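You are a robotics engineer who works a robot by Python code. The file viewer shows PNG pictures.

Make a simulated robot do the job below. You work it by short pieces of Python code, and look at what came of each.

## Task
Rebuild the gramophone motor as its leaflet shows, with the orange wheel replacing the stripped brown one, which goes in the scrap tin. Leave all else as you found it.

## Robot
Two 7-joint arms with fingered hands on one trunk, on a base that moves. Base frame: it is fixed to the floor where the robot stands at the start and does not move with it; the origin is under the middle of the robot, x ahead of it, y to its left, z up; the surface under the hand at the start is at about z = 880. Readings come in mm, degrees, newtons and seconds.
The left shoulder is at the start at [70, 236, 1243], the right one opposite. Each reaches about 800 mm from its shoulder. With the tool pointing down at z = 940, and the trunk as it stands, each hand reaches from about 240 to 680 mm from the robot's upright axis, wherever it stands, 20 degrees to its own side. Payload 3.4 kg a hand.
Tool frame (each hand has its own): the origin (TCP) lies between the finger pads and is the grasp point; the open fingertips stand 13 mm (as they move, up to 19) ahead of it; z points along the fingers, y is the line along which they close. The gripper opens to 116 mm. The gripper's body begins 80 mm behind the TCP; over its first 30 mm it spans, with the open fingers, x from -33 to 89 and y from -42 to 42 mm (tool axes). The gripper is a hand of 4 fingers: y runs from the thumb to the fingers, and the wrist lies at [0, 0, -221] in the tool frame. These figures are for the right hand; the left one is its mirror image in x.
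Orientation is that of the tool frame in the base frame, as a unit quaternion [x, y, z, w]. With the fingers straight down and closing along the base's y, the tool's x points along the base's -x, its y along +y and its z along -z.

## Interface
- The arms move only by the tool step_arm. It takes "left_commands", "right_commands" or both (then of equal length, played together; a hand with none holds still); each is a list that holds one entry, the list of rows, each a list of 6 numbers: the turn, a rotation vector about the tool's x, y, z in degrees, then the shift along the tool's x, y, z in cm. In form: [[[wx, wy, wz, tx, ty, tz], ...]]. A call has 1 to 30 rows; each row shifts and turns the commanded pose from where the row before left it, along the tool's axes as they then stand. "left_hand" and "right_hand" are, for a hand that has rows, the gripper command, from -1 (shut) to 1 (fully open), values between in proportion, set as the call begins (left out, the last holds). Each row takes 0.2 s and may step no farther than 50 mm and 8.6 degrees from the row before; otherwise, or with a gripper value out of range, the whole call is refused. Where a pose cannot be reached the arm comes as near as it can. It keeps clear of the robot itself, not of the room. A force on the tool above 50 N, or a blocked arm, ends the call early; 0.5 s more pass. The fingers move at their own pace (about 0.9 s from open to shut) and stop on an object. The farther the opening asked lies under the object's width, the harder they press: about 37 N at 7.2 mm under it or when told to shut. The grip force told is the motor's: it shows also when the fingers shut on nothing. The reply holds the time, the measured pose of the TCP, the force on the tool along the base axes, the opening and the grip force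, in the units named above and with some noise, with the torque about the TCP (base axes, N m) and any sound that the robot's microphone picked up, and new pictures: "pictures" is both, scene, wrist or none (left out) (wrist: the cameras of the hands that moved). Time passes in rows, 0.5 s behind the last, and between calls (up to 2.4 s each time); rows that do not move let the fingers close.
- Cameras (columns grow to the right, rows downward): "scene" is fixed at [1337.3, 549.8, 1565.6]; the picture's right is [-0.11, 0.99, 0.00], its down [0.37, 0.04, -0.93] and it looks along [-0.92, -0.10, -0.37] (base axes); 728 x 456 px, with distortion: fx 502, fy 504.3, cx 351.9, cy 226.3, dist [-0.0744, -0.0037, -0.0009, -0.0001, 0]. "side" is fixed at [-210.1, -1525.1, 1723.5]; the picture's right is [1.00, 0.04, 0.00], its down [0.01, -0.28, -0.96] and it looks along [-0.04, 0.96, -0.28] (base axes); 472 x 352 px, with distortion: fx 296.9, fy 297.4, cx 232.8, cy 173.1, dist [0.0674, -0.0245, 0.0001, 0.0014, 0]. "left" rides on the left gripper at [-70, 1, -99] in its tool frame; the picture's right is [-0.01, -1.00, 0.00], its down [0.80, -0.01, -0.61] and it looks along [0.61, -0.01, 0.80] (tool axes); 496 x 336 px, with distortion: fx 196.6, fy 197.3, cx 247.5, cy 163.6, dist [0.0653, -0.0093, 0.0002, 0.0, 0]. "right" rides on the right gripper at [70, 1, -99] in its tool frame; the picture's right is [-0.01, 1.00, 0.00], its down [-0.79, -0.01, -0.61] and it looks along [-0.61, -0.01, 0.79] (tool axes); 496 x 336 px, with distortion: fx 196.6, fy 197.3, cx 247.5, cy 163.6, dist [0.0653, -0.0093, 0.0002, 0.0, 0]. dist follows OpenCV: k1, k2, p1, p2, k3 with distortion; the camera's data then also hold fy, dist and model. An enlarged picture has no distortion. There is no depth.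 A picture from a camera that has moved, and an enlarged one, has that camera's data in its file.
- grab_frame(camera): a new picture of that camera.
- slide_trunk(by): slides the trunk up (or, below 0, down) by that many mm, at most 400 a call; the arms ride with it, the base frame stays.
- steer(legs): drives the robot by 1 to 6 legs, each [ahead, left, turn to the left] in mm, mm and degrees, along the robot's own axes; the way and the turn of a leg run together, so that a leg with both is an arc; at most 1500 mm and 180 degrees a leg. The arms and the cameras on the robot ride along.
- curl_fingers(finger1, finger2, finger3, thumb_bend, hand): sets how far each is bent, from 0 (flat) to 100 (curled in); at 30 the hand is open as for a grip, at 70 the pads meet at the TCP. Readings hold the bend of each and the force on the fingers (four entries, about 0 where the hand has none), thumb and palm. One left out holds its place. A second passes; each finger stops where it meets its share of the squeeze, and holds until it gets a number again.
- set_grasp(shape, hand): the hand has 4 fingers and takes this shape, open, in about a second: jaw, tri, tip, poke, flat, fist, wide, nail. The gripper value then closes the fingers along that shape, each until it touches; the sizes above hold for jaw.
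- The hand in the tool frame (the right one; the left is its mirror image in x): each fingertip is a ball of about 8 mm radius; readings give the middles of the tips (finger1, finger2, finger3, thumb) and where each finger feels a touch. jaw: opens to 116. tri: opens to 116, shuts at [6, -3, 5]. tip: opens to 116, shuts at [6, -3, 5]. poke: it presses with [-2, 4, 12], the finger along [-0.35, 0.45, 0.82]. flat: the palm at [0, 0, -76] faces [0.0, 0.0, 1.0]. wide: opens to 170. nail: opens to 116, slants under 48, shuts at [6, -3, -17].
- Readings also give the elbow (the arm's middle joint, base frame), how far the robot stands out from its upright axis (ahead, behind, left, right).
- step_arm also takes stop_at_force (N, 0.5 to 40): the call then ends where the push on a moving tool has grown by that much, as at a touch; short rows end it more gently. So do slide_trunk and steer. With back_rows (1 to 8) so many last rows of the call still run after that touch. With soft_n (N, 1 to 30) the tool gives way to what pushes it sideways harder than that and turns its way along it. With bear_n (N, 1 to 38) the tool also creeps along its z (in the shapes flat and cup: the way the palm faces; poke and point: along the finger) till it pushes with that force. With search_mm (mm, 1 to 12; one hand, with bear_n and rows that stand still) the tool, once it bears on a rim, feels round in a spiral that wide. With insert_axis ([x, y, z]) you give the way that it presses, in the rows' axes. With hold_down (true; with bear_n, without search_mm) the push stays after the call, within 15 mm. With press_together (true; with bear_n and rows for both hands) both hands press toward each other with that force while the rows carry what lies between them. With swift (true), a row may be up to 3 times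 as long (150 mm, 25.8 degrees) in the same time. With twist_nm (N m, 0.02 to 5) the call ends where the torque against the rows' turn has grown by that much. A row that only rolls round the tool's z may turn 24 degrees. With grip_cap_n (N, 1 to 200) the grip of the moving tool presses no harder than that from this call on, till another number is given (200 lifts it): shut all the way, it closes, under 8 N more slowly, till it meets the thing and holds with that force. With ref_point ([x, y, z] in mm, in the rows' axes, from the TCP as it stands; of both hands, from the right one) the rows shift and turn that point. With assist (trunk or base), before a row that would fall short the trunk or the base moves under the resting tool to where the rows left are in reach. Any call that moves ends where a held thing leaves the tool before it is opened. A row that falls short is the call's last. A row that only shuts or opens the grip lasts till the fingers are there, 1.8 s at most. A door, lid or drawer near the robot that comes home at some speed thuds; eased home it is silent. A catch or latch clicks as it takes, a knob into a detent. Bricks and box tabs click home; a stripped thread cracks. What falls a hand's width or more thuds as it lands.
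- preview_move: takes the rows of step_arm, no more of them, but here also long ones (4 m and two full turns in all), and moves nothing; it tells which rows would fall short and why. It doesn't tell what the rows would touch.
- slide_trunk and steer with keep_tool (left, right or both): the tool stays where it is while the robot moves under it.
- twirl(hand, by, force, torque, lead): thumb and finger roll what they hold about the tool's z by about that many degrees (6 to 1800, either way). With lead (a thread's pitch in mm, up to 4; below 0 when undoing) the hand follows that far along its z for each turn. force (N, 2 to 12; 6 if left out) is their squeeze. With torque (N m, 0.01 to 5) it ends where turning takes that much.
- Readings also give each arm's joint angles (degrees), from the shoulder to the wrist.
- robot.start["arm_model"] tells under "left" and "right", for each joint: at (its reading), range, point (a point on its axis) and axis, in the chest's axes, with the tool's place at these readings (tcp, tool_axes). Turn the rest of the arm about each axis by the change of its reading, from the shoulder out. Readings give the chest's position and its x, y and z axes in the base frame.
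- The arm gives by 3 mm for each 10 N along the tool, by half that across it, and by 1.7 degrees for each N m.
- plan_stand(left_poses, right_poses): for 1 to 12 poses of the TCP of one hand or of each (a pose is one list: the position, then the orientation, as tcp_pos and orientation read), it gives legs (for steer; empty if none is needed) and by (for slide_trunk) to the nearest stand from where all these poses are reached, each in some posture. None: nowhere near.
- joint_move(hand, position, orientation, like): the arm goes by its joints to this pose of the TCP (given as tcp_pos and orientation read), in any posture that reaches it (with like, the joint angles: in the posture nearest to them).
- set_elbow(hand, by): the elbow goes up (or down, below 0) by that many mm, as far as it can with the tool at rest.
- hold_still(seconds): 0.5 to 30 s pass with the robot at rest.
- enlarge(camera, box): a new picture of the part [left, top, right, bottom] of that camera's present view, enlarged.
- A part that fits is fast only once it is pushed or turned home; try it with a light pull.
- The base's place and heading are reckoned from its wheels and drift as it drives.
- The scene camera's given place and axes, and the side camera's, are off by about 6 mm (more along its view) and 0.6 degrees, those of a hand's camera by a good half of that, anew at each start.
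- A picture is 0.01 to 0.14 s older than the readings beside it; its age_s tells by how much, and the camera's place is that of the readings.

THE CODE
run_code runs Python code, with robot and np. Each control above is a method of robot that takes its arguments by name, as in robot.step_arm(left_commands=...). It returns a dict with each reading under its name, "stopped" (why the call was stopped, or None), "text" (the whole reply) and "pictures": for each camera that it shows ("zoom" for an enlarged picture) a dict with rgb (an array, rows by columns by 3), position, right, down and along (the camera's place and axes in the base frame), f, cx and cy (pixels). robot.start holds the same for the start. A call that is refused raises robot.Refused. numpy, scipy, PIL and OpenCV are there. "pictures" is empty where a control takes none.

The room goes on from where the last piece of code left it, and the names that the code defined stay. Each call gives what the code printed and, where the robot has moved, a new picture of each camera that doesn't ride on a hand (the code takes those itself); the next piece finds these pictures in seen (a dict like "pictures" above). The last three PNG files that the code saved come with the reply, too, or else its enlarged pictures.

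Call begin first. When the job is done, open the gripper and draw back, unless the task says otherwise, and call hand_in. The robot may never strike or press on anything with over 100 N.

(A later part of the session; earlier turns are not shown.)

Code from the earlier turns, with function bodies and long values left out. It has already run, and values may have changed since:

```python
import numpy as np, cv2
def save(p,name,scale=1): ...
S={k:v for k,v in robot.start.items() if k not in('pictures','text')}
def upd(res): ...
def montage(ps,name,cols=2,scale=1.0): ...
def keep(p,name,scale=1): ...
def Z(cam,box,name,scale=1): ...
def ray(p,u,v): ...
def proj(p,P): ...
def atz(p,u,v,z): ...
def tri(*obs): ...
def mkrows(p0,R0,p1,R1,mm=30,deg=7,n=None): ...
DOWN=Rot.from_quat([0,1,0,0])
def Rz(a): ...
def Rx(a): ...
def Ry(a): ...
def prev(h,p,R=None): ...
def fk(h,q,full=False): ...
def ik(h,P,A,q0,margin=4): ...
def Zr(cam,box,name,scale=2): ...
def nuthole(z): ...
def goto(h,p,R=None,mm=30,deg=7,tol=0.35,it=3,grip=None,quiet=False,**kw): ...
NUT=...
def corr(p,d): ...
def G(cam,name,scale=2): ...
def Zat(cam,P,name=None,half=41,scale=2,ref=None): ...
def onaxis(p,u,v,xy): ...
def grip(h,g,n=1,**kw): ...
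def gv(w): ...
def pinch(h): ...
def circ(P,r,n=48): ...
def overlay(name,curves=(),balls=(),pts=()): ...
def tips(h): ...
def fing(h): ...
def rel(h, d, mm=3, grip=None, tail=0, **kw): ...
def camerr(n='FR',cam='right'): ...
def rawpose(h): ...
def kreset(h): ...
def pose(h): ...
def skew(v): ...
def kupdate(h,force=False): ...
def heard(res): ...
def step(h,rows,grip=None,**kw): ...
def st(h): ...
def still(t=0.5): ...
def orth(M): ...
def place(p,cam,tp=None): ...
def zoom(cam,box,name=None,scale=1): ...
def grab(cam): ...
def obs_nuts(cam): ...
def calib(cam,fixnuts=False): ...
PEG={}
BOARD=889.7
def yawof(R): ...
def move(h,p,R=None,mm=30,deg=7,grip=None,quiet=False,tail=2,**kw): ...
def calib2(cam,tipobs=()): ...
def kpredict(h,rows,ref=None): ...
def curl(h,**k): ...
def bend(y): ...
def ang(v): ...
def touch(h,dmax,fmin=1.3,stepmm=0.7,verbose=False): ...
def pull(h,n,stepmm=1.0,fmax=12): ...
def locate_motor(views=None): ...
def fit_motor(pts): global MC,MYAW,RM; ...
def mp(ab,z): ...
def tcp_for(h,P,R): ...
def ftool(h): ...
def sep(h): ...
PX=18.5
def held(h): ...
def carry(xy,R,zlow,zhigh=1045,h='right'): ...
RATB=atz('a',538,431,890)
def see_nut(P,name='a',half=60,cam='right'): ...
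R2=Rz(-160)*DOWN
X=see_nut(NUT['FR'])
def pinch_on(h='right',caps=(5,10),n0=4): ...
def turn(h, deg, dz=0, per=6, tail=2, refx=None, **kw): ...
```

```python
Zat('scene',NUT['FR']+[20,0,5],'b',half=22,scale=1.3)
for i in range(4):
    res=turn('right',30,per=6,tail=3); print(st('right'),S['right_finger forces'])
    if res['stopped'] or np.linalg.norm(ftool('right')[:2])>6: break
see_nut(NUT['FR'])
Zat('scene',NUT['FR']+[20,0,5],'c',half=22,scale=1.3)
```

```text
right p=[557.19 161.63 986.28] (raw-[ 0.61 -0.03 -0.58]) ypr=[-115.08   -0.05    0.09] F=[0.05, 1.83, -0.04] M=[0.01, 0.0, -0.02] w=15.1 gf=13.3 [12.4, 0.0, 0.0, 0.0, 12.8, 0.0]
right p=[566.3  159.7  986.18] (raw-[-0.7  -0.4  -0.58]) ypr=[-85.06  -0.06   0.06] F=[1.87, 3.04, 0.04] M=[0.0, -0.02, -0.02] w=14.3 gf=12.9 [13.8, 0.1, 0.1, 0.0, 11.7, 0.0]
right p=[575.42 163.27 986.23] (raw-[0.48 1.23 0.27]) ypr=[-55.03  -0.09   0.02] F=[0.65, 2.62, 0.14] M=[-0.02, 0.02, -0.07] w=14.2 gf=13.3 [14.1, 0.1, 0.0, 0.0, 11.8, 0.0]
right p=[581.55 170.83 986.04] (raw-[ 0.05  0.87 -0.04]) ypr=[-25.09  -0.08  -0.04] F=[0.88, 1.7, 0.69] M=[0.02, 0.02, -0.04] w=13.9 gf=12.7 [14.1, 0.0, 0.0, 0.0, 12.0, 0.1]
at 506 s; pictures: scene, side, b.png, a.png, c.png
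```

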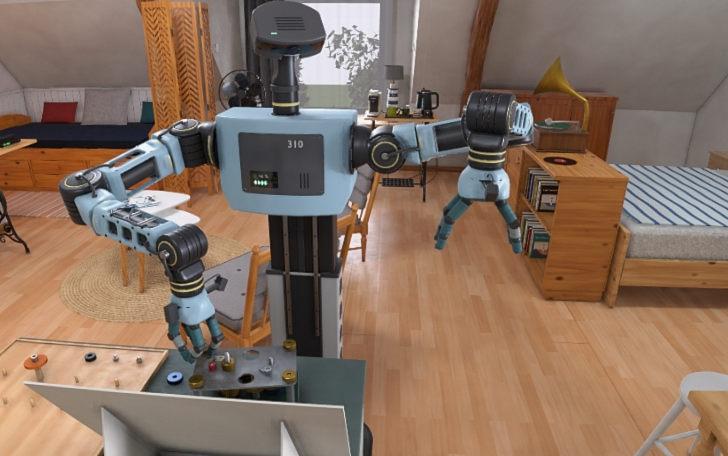

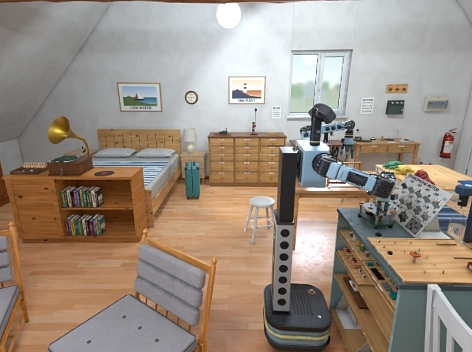

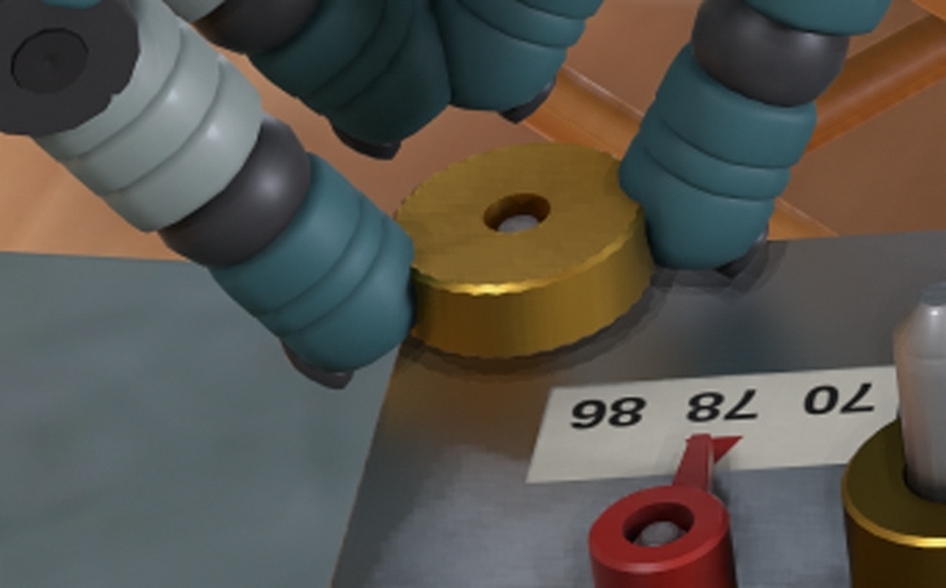

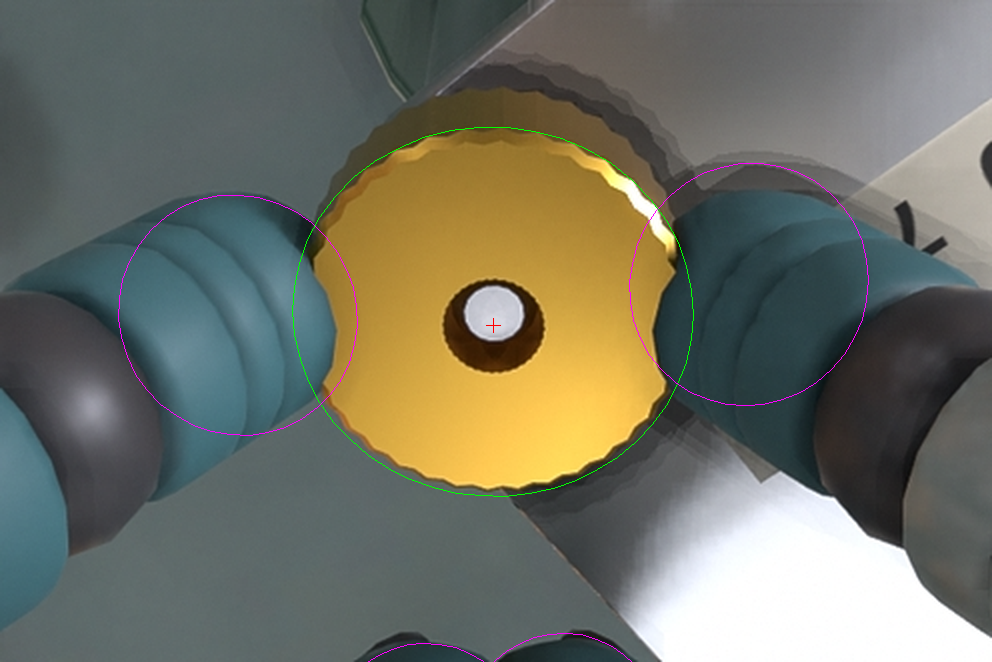

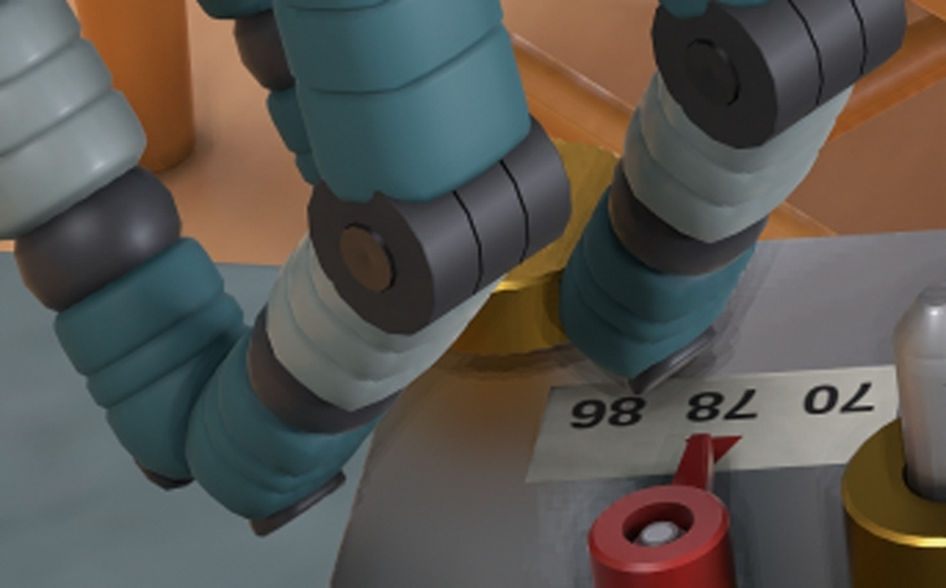

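```python
def nuthole(z):
    hsv=cv2.cvtColor(z['rgb'],cv2.COLOR_RGB2HSV)
    y=(hsv[...,0]>10)&(hsv[...,0]<35)&(hsv[...,1]>70)
    best=None
    for thr in (150,125,105,88,72,60):
        m=(y&(hsv[...,2]>thr)).astype(np.uint8)
        cs,hi=cv2.findContours(m,cv2.RETR_CCOMP,cv2.CHAIN_APPROX_NONE)
        for c,hh in zip(cs,hi[0] if hi is not None else []):
            if hh[3]>=0 and len(c)>25:
                e=cv2.fitEllipse(c);a=cv2.contourArea(c)
                if a/(np.pi*e[1][0]*e[1][1]/4)>0.95 and 30*a>cv2.contourArea(cs[hh[3]])>7*a and e[1][0]/e[1][1]>0.6 and (best is None or a>best[0]*1.15): best=(a,e)
    return best
def find_nut(P,cam='right',half=45):
    z=Zat(cam,P,half=half); b=nuthole(z)
    if b is None: return None
    X=atz(z,*b[1][0],P[2])
    return X if np.linalg.norm(X-P)<4 else None
NS={n:dict(P=NUT[n].copy(),turned=0) for n in NUT}
NS['FR']['turned']=135
PITCH=1.4
def unscrew_stroke(n,y0,y1):
    s=NS[n];rise=s['turned']/360*PITCH
    grip('right',gv(37),1)
    turn('right',y0-yawof(pose('right')[1]) if abs(y0-yawof(pose('right')[1]))<179 else 0,per=8.4,tail=3)
    P=s['P']+[0,0,rise];X=find_nut(P)
    if X is not None: s['P'][:2]=X[:2]
    else: print('nut not seen')
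    R=Rz(y0)*DOWN
    move('right',tcp_for('right',[*s['P'][:2],981.6+rise],R),R,mm=2,tail=1,quiet=True)
    pinch_on(caps=(5,8),n0=3)
    for k in range(2):
        res=turn('right',(y1-y0)/2,dz=(y1-y0)/720*PITCH,per=7,tail=3); F=S.get('right_mean force',S['right_contact_force'])
        print('  ',F,S['right_moment'],round(sep('right'),1),res['stopped'] or '')
        if res['stopped'] or np.linalg.norm(F[:2])>6.5: return 'trouble'
    s['turned']+=y1-y0
    rel('right',[0,0,1.6],tail=3); F=S['right_mean force']; print('   turned',s['turned'],'P',s['P'],'pull',F)
    if F[2]>-1.3:
        rel('right',[0,0,1.2],tail=3); F=S['right_mean force']; print('   pull2',F)
        if F[2]>-1.8: return 'free'
        rel('right',[0,0,-1.2],tail=0)
    rel('right',[0,0,-1.6],tail=1)
    return 'held'
for i in range(4):
    r_=unscrew_stroke('FR',-165,-25)
    if r_!='held': break
print(r_)
see_nut(pinch('right')+[0,0,4])
Zat('scene',NUT['FR']+[20,0,5],'c',half=22,scale=1.3)
```

```text
pinch: Ftool [-0.11 -0.12 -0.33] gf 8.1 sep 37.0 [7.1, 0.0, 0.0, 0.1, 6.8, 0.1] [[19.3, 11.7, 3.8], None, None, [17.4, -13.0, 3.9]]
   [0.62, -0.44, 0.1] [-0.04, 0.01, -0.03] 37.0 
   [-1.46, 0.78, 0.21] [-0.03, -0.03, -0.02] 37.0 
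   turned 275 P [565.   178.99 985.7 ] pull [-2.06, 0.52, -0.87]
   pull2 [-1.86, 1.2, -3.84]
pinch: Ftool [-0.2   0.21 -0.15] gf 7.6 sep 37.6 [7.1, 0.0, 0.0, 0.0, 6.5, 0.0] [[18.2, 13.2, 5.1], None, None, [19.1, -12.8, 4.1]]
   [-1.48, -1.21, -0.05] [-0.03, -0.01, 0.0] 36.1 
   [-0.63, -0.53, 0.25] [0.0, 0.0, -0.01] 36.1 
   turned 415 P [565.25 179.14 985.7 ] pull [-0.71, 0.3, -1.81]
pinch: Ftool [ 0.07 -0.1  -0.31] gf 8.5 sep 37.0 [6.6, 0.0, 0.0, 0.0, 6.7, 0.0] [[19.3, 11.7, 3.8], None, None, [18.5, -13.0, 3.8]]
   [-0.73, 0.87, 0.1] [-0.07, 0.01, -0.01] 35.6 
   [-1.2, 0.64, 0.31] [0.03, 0.0, -0.01] 35.6 
   turned 555 P [565.6  179.12 985.7 ] pull [-2.07, 0.23, -2.1]
pinch: Ftool [ 0.52  0.13 -0.1 ] gf 7.8 sep 37.2 [7.1, 0.1, 0.0, 0.0, 7.2, 0.0] [[18.4, 13.8, 5.4], None, None, [17.8, -12.3, 4.0]]
   [-2.02, -0.07, 0.36] [-0.04, 0.01, 0.02] 37.0 
   [-0.32, -1.03, 0.15] [-0.02, -0.05, 0.01] 37.0 
   turned 695 P [564.55 178.3  985.7 ] pull [-0.23, -1.09, -1.25]
   pull2 [-1.15, -0.35, -2.65]
held
at 571 s; pictures: scene, side, a.png, c.png
```

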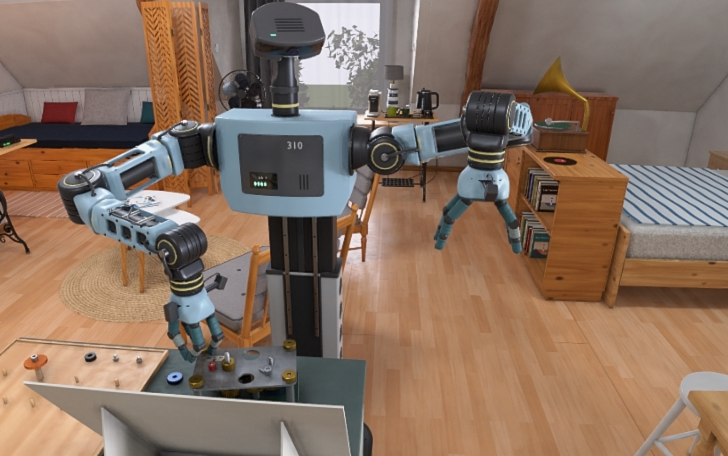

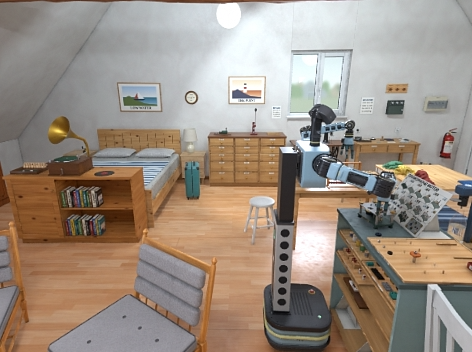

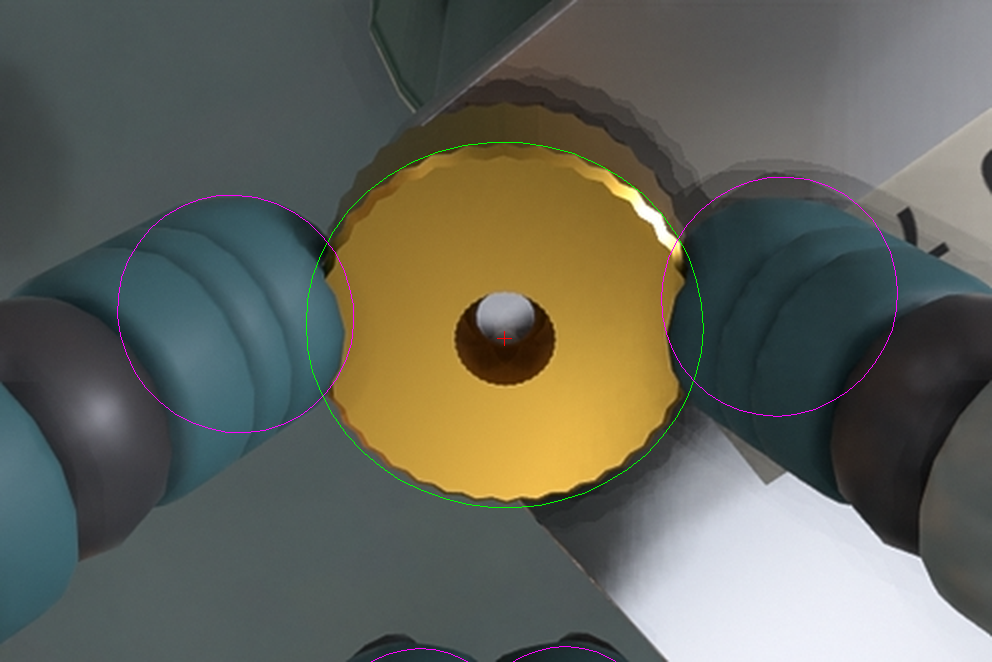

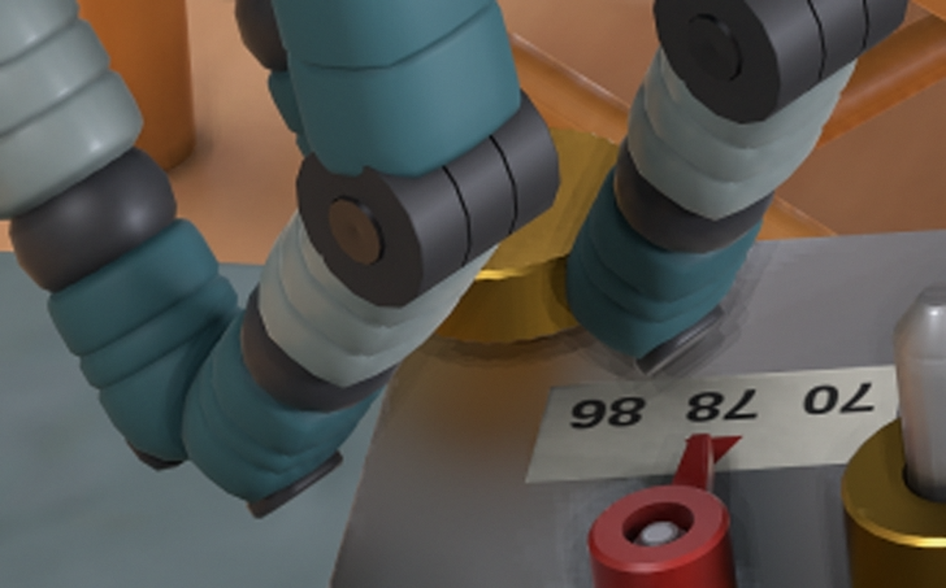

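```python
PITCH=1.0
for i in range(6):
    r_=unscrew_stroke('FR',-165,-25)
    if r_!='held': break
print(r_)
see_nut(pinch('right')+[0,0,4])
Zat('scene',NUT['FR']+[20,0,5],'c',half=22,scale=1.3)
```

```text
pinch: Ftool [-0.25 -0.37 -0.28] gf 8.1 sep 37.4 [7.5, 0.0, 0.1, 0.0, 7.7, 0.1] [[19.5, 13.0, 5.4], None, None, [17.8, -12.6, 4.1]]
   [-2.67, 0.43, 0.42] [-0.02, 0.04, 0.06] 36.5 
   [-1.04, 0.09, 1.26] [0.0, 0.02, -0.01] 36.6 
   turned 835 P [564.27 178.03 985.7 ] pull [-2.21, 0.06, 0.17]
   pull2 [-1.77, 0.48, -1.15]
free
at 588 s; pictures: scene, side, a.png, c.png
```

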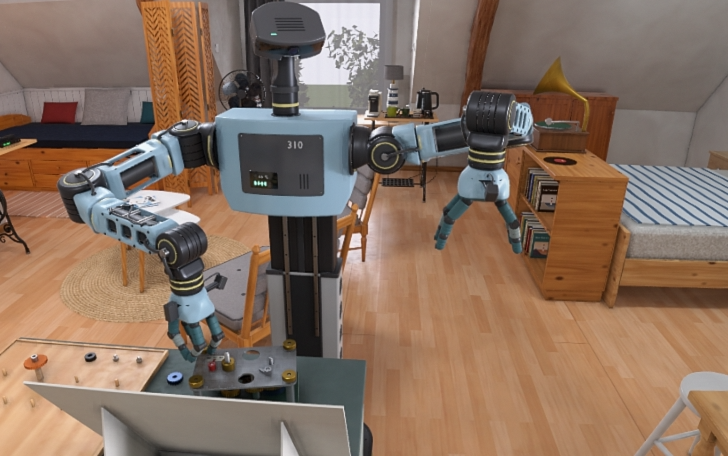

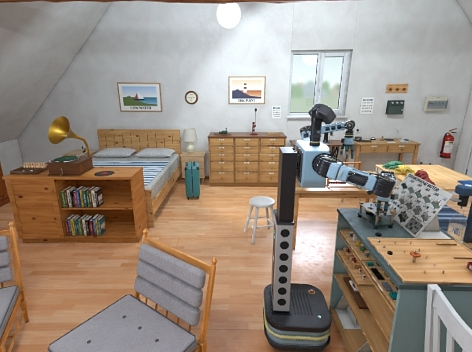

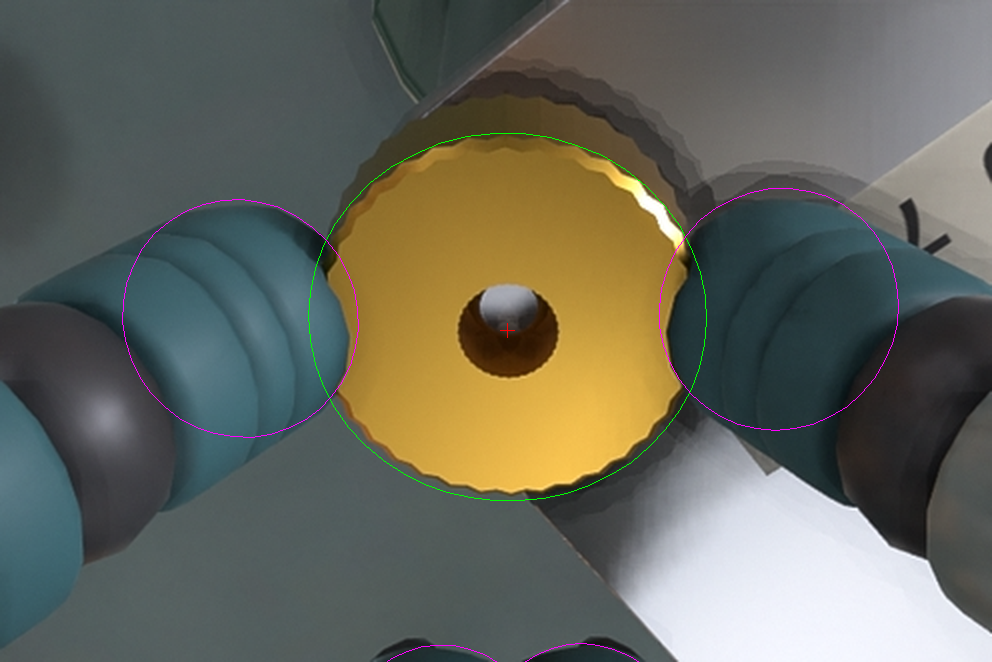

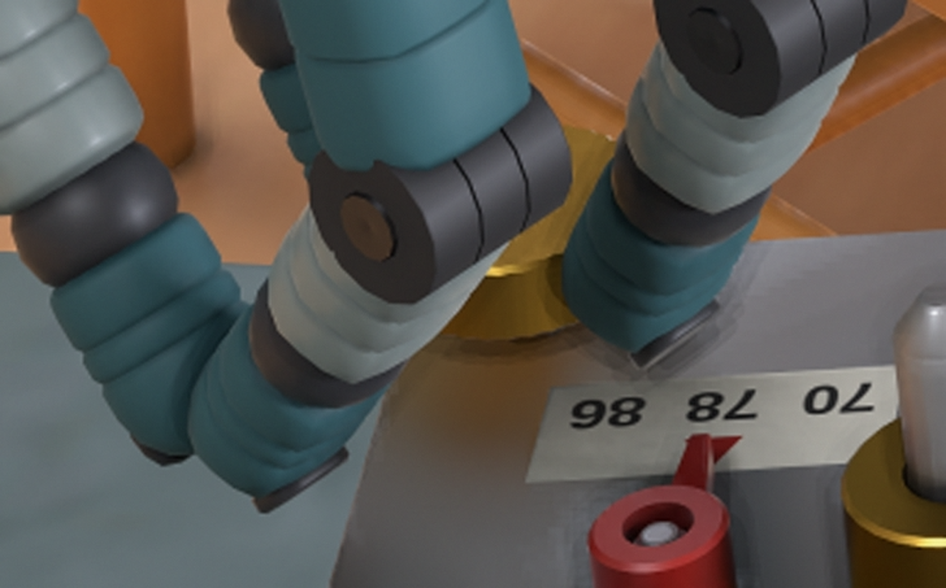

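```python
def unscrew_stroke(n,y0,y1,test=True):
    s=NS[n];rise=s['turned']/360*PITCH
    grip('right',gv(37),1)
    turn('right',y0-yawof(pose('right')[1]) if abs(y0-yawof(pose('right')[1]))<179 else 0,per=8.4,tail=3)
    P=s['P']+[0,0,rise];X=find_nut(P)
    if X is not None: s['P'][:2]=X[:2]
    else: print('nut not seen')
    R=Rz(y0)*DOWN
    move('right',tcp_for('right',[*s['P'][:2],981.6+rise*0.8],R),R,mm=2,tail=1,quiet=True)
    S.pop('right_touch',None)
    grip('right',-1,3,grip_cap_n=5);grip('right',-1,2,grip_cap_n=8);log=[round(sep('right'),1)]
    if not held('right'): print('not held',fing('right')); return 'trouble'
    for k in range(2):
        res=turn('right',(y1-y0)/2,dz=(y1-y0)/720*PITCH,per=7,tail=3); F=S.get('right_mean force',S['right_contact_force'])
        log+=[F,S['right_moment'][2]]
        if res['stopped'] or np.linalg.norm(F[:2])>6.5: print(log,res['stopped']); return 'trouble'
    s['turned']+=y1-y0;out='held'
    if test:
        out='free';pl=[]
        for d in [2,1,1,1,1]:
            rel('right',[0,0,d],tail=3); pl.append(S['right_mean force'][2])
            if pl[-1]<-2.5: out='held';break
        log.append(pl)
    print(n,s['turned'],s['P'][:2],log,out)
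    return out
for i in range(6):
    r_=unscrew_stroke('FR',-165,-25)
    if r_!='held': break
see_nut(pinch('right')+[0,0,4])
Zat('scene',NUT['FR']+[20,0,5],'c',half=22,scale=1.3)
```

```text
FR 975 [565.41 178.91] [37.8, [0.25, -0.51, 0.35], -0.04, [0.16, 0.78, -0.18], -0.02, [-1.94, -2.58]] held
FR 1115 [565.59 179.31] [35.9, [-0.62, 0.61, 0.24], -0.02, [-1.71, 1.31, 0.05], -0.02, [-2.76]] held
FR 1255 [565.69 178.52] [35.5, [0.96, 2.13, 0.71], -0.09, [-0.21, 0.89, 0.04], -0.03, [-1.77, -4.4]] held
FR 1395 [565.5  178.84] [35.9, [-1.47, 0.49, -0.34], 0.0, [-3.19, -1.85, -0.07], 0.01, [-2.85]] held
FR 1535 [564.88 179.54] [36.7, [0.23, 0.2, -0.07], -0.01, [-1.02, 0.47, 0.15], -0.02, [-0.19, -0.74, -0.46, -0.15, -0.47]] free
at 673 s; pictures: scene, side, a.png, c.png
```

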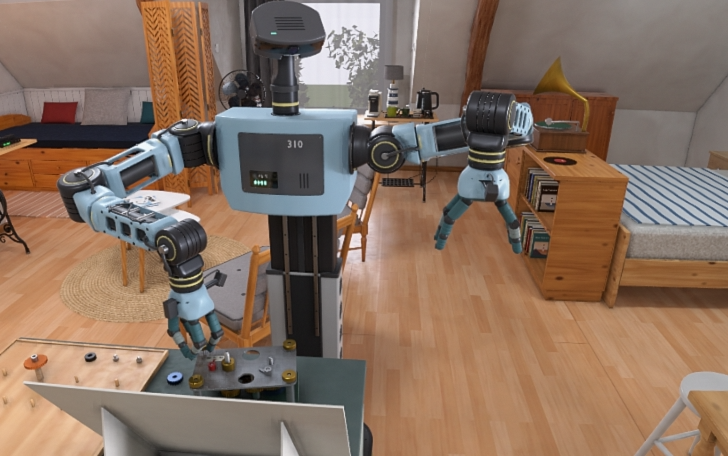

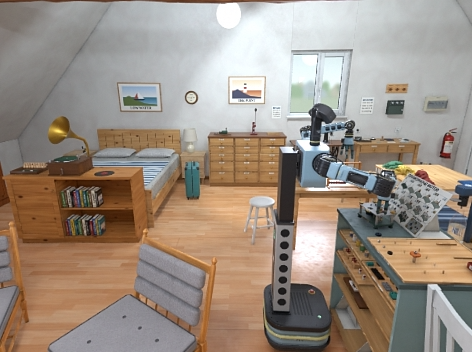

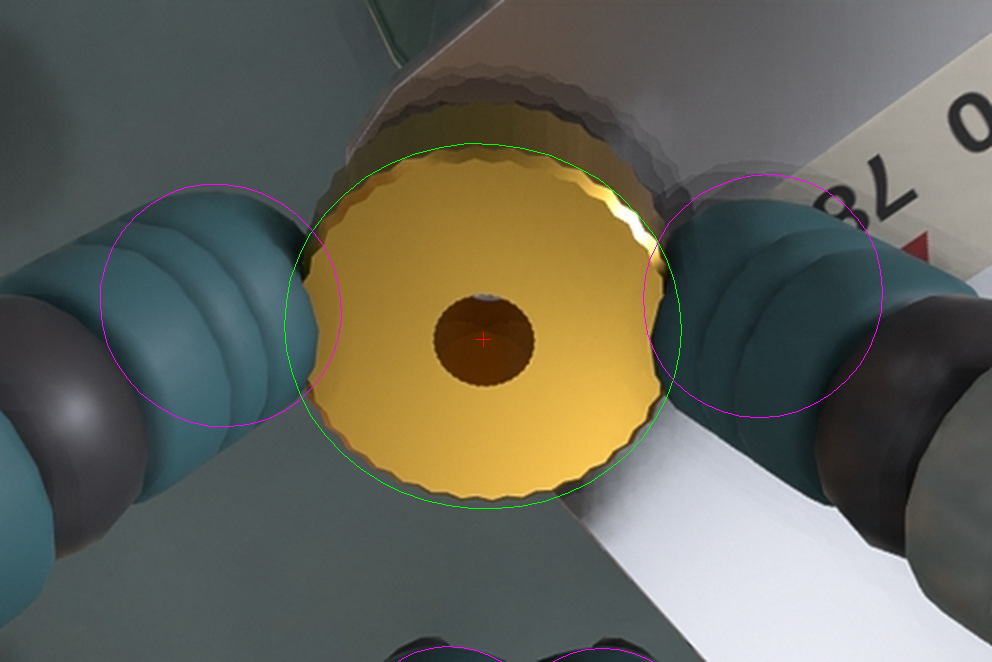

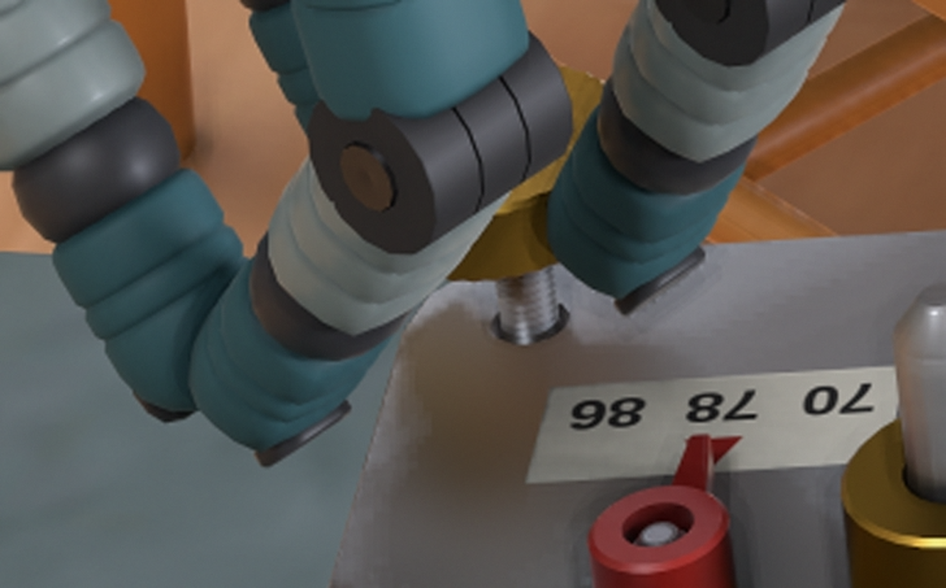

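```python
def inhand(h='right',ztop=0.5):
    z=Zat(h,pinch(h)+[0,0,4],half=45); b=nuthole(z)
    if b is None: print('no hole'); return None
    o,d=ray(z,*b[1][0]);p,R=pose(h);o=R.inv().apply(o-p);d=R.inv().apply(d)
    T=o+d*(ztop-o[2])/d[2];print('in hand',T,'hole px',np.round(b[1][1],1),fing(h));return T
res=rel('right',[0,0,10],mm=2,tail=2,stop_at_force=4); print(st('right'))
T=inhand()
carry(PEG['B1'][:2]+[24,0],DOWN,920,zhigh=1015); T=inhand()
Zat('right',[*PEG['B1'][:2],904],'a',half=45); overlay('a',[circ([*PEG['B1'][:2],904],2.5),circ([*PEG['B1'][:2],890],2.5)])
```

```text
right p=[ 582.28  171.51 1006.17] (raw-[-0.58  0.79  0.23]) ypr=[-25.06   0.06   0.06] F=[-0.14, 0.0, -0.83] M=[0.0, -0.01, 0.0] w=15.5 gf=7.3
in hand [18.52 -1.05  0.5 ] hole px [62.6 68.6] ff=[7.1, 0.0, 0.0, 0.0, 7.2, 0.0] tips=[[19.7, 17.7, 3.9], [-19.2, 7.6, 3.5], [-19.8, -5.0, 4.7], [19.7, -18.7, 3.4]]
right p=[711.52  -6.65 924.88] (raw-[ 0.18  0.05 -0.08]) ypr=[ 0.   -0.01  0.  ] F=[0.4, -0.09, -0.79] M=[0.02, -0.02, -0.01] w=16.2 gf=7.8
no hole
at 681 s; pictures: scene, side, a.png
```

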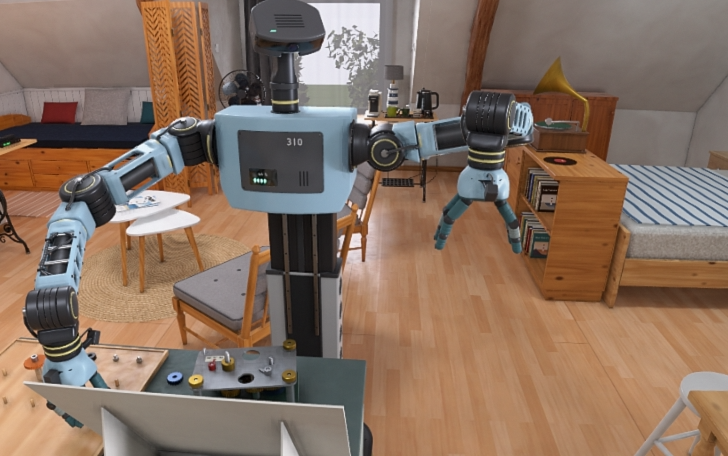

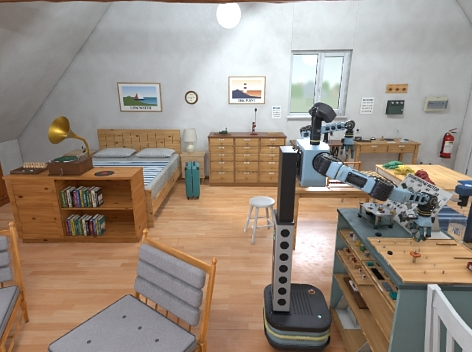

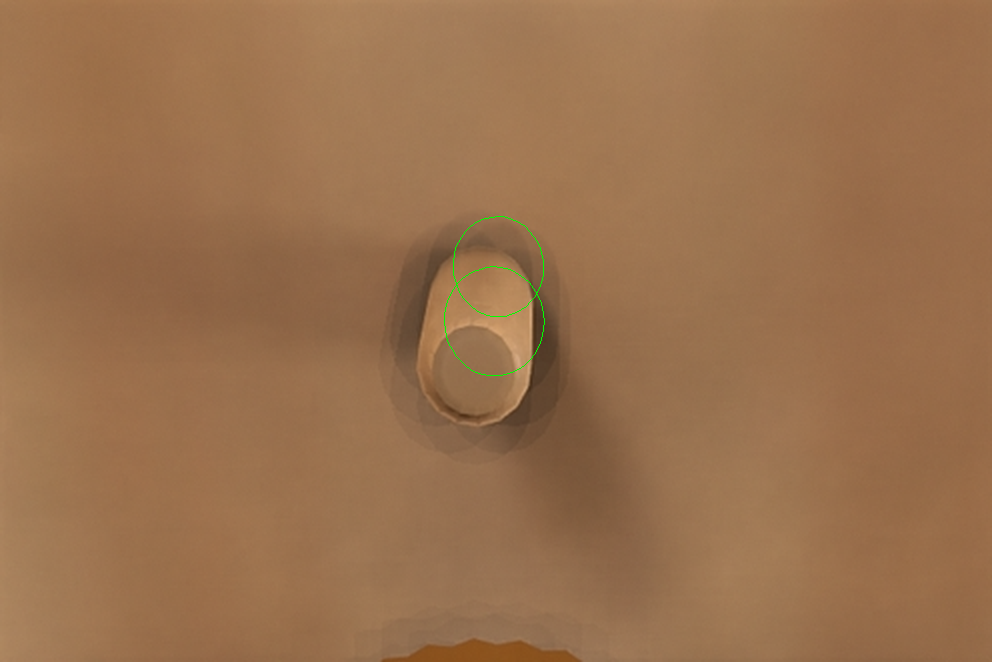

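```python
e=atz('a',482,246,BOARD); r_=np.linalg.norm(atz('a',418,366,904)-atz('a',532,366,904))/2; print(e,r_,onaxis('a',474,371,[e[0]+r_,e[1]]))
PB=atz('a',474,371,905); print(PB)
Zat('right',pinch('right')+[0,0,4],'b',half=45)
```

```text
[667.73  -7.61 889.7 ] 2.8871442980947224 (np.float64(905.9), 0.2)
[670.78  -7.78 905.  ]
at 681 s; pictures: b.png
```

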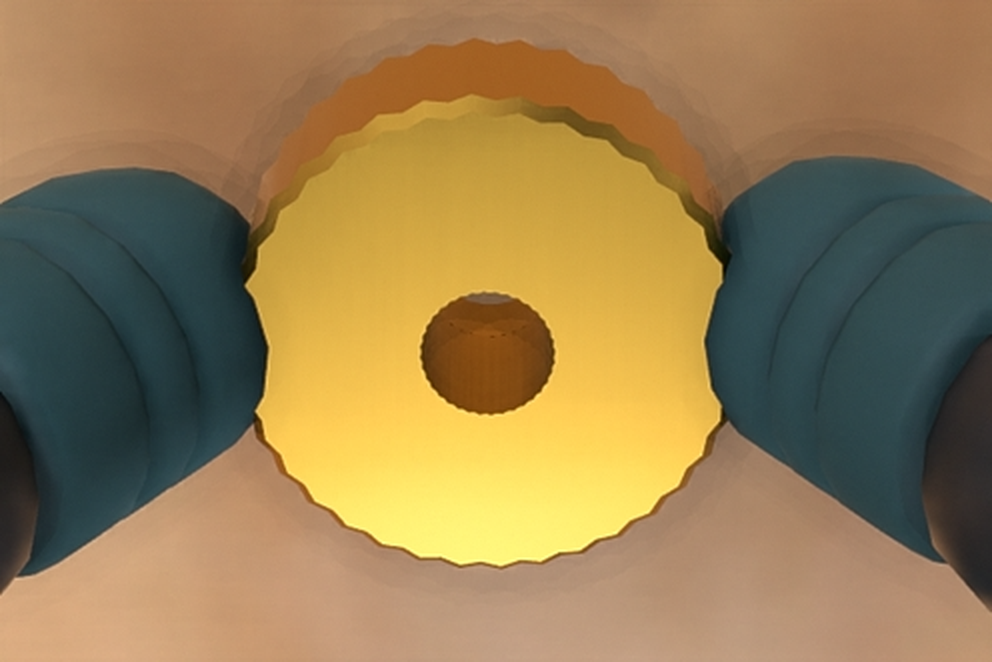

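```python
def nuthole(z):
    hsv=cv2.cvtColor(z['rgb'],cv2.COLOR_RGB2HSV)
    y=(hsv[...,0]>10)&(hsv[...,0]<35)&(hsv[...,1]>70)
    best=None
    for thr in (205,180,150,125,105,88,72,60):
        m=(y&(hsv[...,2]>thr)).astype(np.uint8)
        cs,hi=cv2.findContours(m,cv2.RETR_CCOMP,cv2.CHAIN_APPROX_NONE)
        for c,hh in zip(cs,hi[0] if hi is not None else []):
            if hh[3]>=0 and len(c)>40:
                e=cv2.fitEllipse(c);a=cv2.contourArea(c)
                if a/(np.pi*e[1][0]*e[1][1]/4)>0.95 and a<6000 and cv2.contourArea(cs[hh[3]])>7*a and e[1][0]/e[1][1]>0.6 and cv2.arcLength(c,True)**2<17*a and (best is None or a>best[0]*1.15): best=(a,e)
    return best
def put_tool_point(h,T,P,R=None,**kw):
    if R is None: R=pose(h)[1]
    return move(h,np.array(P,float)-R.apply(T),R,**kw)
def lower(h,dmax,stepmm=1.0,fmax=2.0):
    z0=pose(h)[0][2];log=[]
    while z0-pose(h)[0][2]<dmax-0.05:
        res=rel(h,[0,0,-min(stepmm,dmax-(z0-pose(h)[0][2]))],tail=3);f=S.get(h+'_mean force',S[h+'_contact_force'])
        log.append((round(pose(h)[0][2],1),[round(v,1) for v in f]))
        if f[2]>fmax or res['stopped'] or np.linalg.norm(f[:2])>5: break
    print(*log,sep='\n');return f
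T=inhand(); PEG['B1']=PB
put_tool_point('right',T,[*PB[:2],905+13.3+2.5],mm=6,tail=3)
lower('right',20,stepmm=1.3)
Zat('right',pinch('right')+[0,0,4],'b',half=45)
```

```text
in hand [18.  -0.7  0.5] hole px [62.3 68.5] ff=[7.1, 0.0, 0.1, 0.1, 7.1, 0.0] tips=[[18.7, 18.3, 3.8], [-19.2, 7.6, 3.5], [-19.8, -5.0, 4.7], [17.6, -19.0, 3.9]]
right p=[688.67  -7.37 921.62] (raw-[-0.17 -0.43  0.48]) ypr=[ 0.01  0.   -0.01] F=[-0.33, -0.01, -0.43] M=[-0.02, 0.01, 0.0] w=16.2 gf=7.8
(np.float64(920.3), [0.1, -0.1, -0.6])
(np.float64(919.0), [-0.2, -0.3, -0.3])
(np.float64(917.8), [-0.0, -0.0, -0.3])
(np.float64(916.7), [-0.1, 0.1, -0.7])
(np.float64(915.3), [-0.5, -0.6, -0.1])
(np.float64(914.0), [-0.4, -0.1, 0.1])
(np.float64(912.7), [-0.6, -0.8, 0.1])
(np.float64(911.4), [-0.7, -1.1, 0.7])
(np.float64(910.0), [-1.1, -1.0, 0.6])
(np.float64(908.7), [-1.3, -1.2, 0.4])
(np.float64(907.3), [-1.2, -1.7, 0.3])
(np.float64(906.0), [-2.1, -1.7, 0.7])
(np.float64(904.7), [-0.9, -1.2, 0.5])
(np.float64(903.5), [-0.6, -0.5, -0.1])
(np.float64(902.2), [-0.8, -0.7, 0.5])
(np.float64(901.6), [-0.9, -1.4, 1.2])
at 706 s; pictures: scene, side, b.png
```

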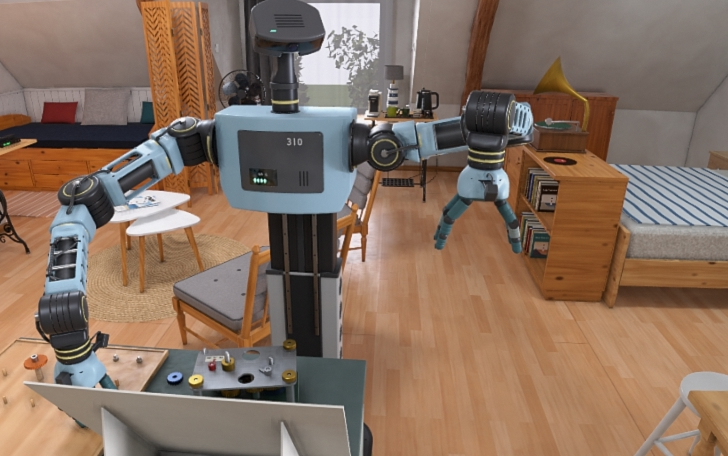

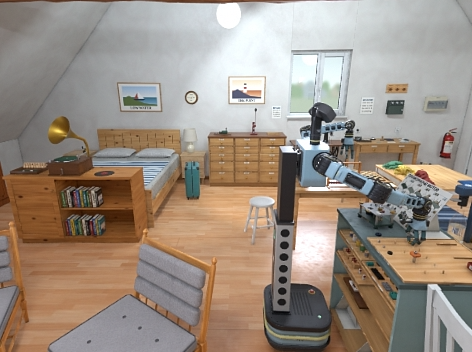

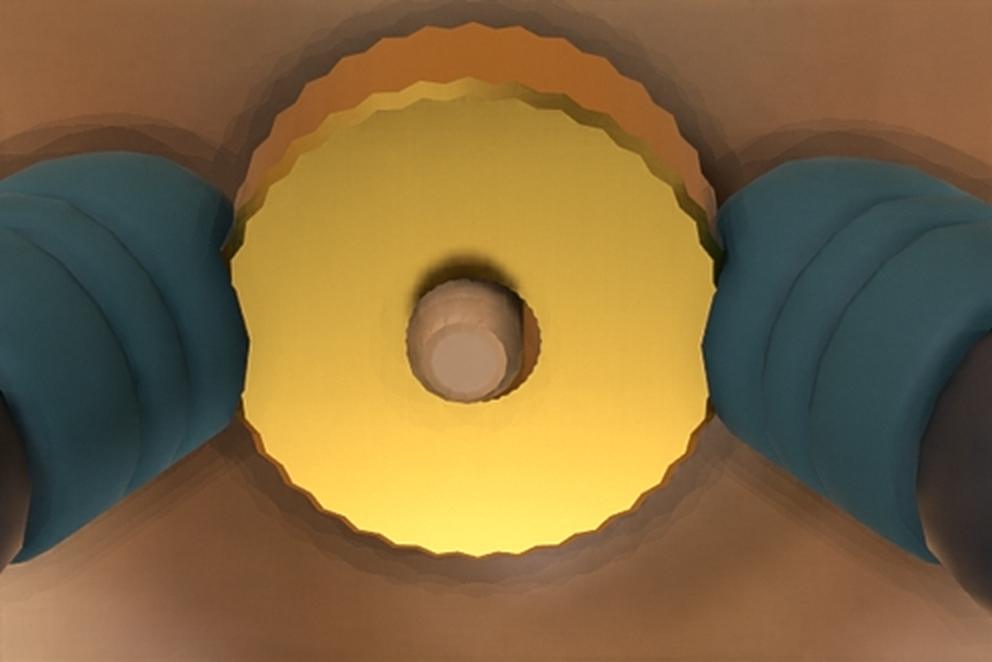

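```python
rel('right',[0,0,1.5],tail=1)
grip('right',gv(37),1); rel('right',[0,0,25],mm=5,tail=3)
PARK={}
X=see_nut(np.array([*PB[:2],903.0])); print(X); PARK['n1']=PB.copy()
move('right',[660,0,1030],DOWN,tail=0,quiet=True)
for n,(y0,y1) in dict(BR=(-85,85),BL=(-40,125),FL=(15,150)).items():
    p,R=pose('right');rows=[]
    for y in np.linspace(y0,y1,7):
        R_=Rz(y)*DOWN;T=tcp_for('right',NUT[n]-[0,0,4],R_);rows+=mkrows(p,R,T,R_,mm=500,deg=100);p,R=T,R_
    print(n,robot.preview_move(right_commands=[rows])['text'][:300])
```

```text
no hole found
None
BR every row is in reach
right fingertips at the last pose, as now bent (base frame): [[632.0, 202.0, 983.0], [635.0, 240.0, 983.0], [687.0, 235.0, 983.0], [685.0, 198.0, 983.0]]
BL every row is in reach
right fingertips at the last pose, as now bent (base frame): [[602.0, 346.0, 983.0], [580.0, 377.0, 983.0], [623.0, 407.0, 983.0], [645.0, 377.0, 983.0]]
FL every row is in reach
right fingertips at the last pose, as now bent (base frame): [[517.0, 319.0, 983.0], [484.0, 338.0, 983.0], [510.0, 383.0, 983.0], [543.0, 365.0, 983.0]]
at 711 s; pictures: scene, side, a.png
```

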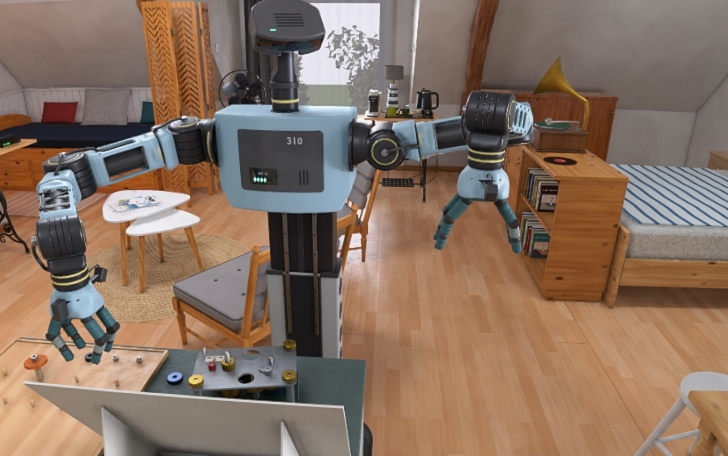

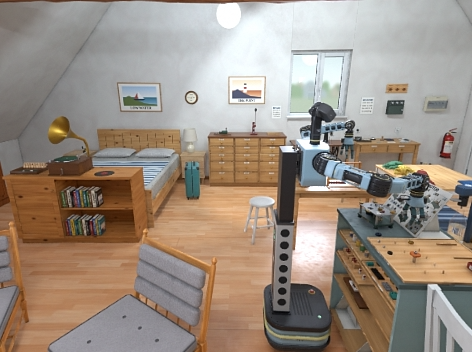

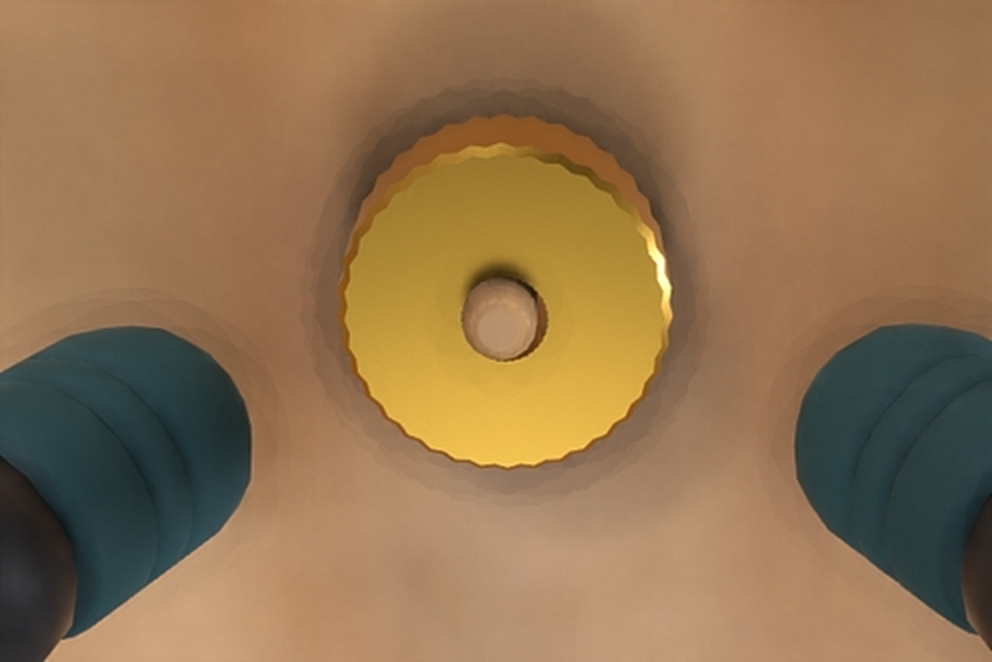

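```python
RANGE=dict(FR=(-165,-25),BR=(-85,85),BL=(-40,125),FL=(15,148))
def approach_nut(n,y0,ztop=985.7):
    R=Rz(y0)*DOWN;P=NS[n]['P']
    p,R0=pose('right')
    if p[2]<1030: move('right',[p[0],p[1],1035],R0,mm=15,tail=0,quiet=True)
    grip('right',gv(37),1)
    move('right',tcp_for('right',[*P[:2],1035],R),R,deg=8,tail=1,quiet=True)
    move('right',tcp_for('right',[*P[:2],ztop+12],R),R,mm=10,tail=3,quiet=True)
    X=find_nut(np.r_[P[:2],ztop]); print(n,'seen',X,'expected',P); assert X is not None
    NS[n]['P'][:2]=X[:2]
    res=move('right',tcp_for('right',[*X[:2],ztop-2],R),R,mm=3,tail=3,stop_at_force=4,quiet=True); assert not res['stopped']
def unscrew(n):
    y0,y1=RANGE[n]
    for i in range(14):
        r_=unscrew_stroke(n,y0,y1,test=NS[n]['turned']+y1-y0>1400)
        if r_!='held': return r_
approach_nut('BR',-85)
r_=unscrew('BR'); print(r_)
see_nut(pinch('right')+[0,0,4])
Zat('scene',NUT['BR']+[20,0,5],'c',half=22,scale=1.3)
```

```text
BR seen [658.61 201.   985.7 ] expected [658.14 199.4  985.7 ]
BR 170 [658.83 200.5 ] [36.8, [2.2, 0.24, -0.06], -0.03, [-1.5, -0.29, 0.36], -0.03] held
BR 340 [657.61 199.65] [37.0, [-0.96, -2.31, 0.19], -0.01, [1.84, -1.91, 0.73], 0.01] held
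BR 510 [658.37 198.61] [37.2, [2.15, -2.62, 0.77], 0.06, [2.74, -0.22, 1.02], 0.0] held
BR 680 [657.74 200.49] [37.5, [-0.02, -1.04, 1.08], 0.02, [-0.17, -1.35, 0.83], -0.04] held
BR 850 [658.4  200.26] [37.4, [-0.99, -1.11, 1.29], 0.0, [-0.58, -1.61, 0.14], -0.04] held
BR 1020 [658.55 199.65] [37.2, [-0.56, -2.64, 0.08], 0.0, [1.8, -1.63, 0.96], 0.03] held
BR 1190 [658.62 199.09] [37.3, [0.04, -2.78, 1.08], 0.01, [0.73, -1.33, 0.87], -0.01] held
BR 1360 [658.99 199.59] [36.3, [-1.0, -0.6, -0.25], -0.04, [-0.91, -2.67, 0.24], -0.05] held
BR 1530 [658.67 200.5 ] [35.2, [-0.5, -0.19, 0.0], 0.01, [-0.85, -0.46, 0.1], -0.03, [-0.47, -0.4, -0.62, -0.57, -0.6]] free
free
no hole found
at 863 s; pictures: scene, side, a.png, c.png
```

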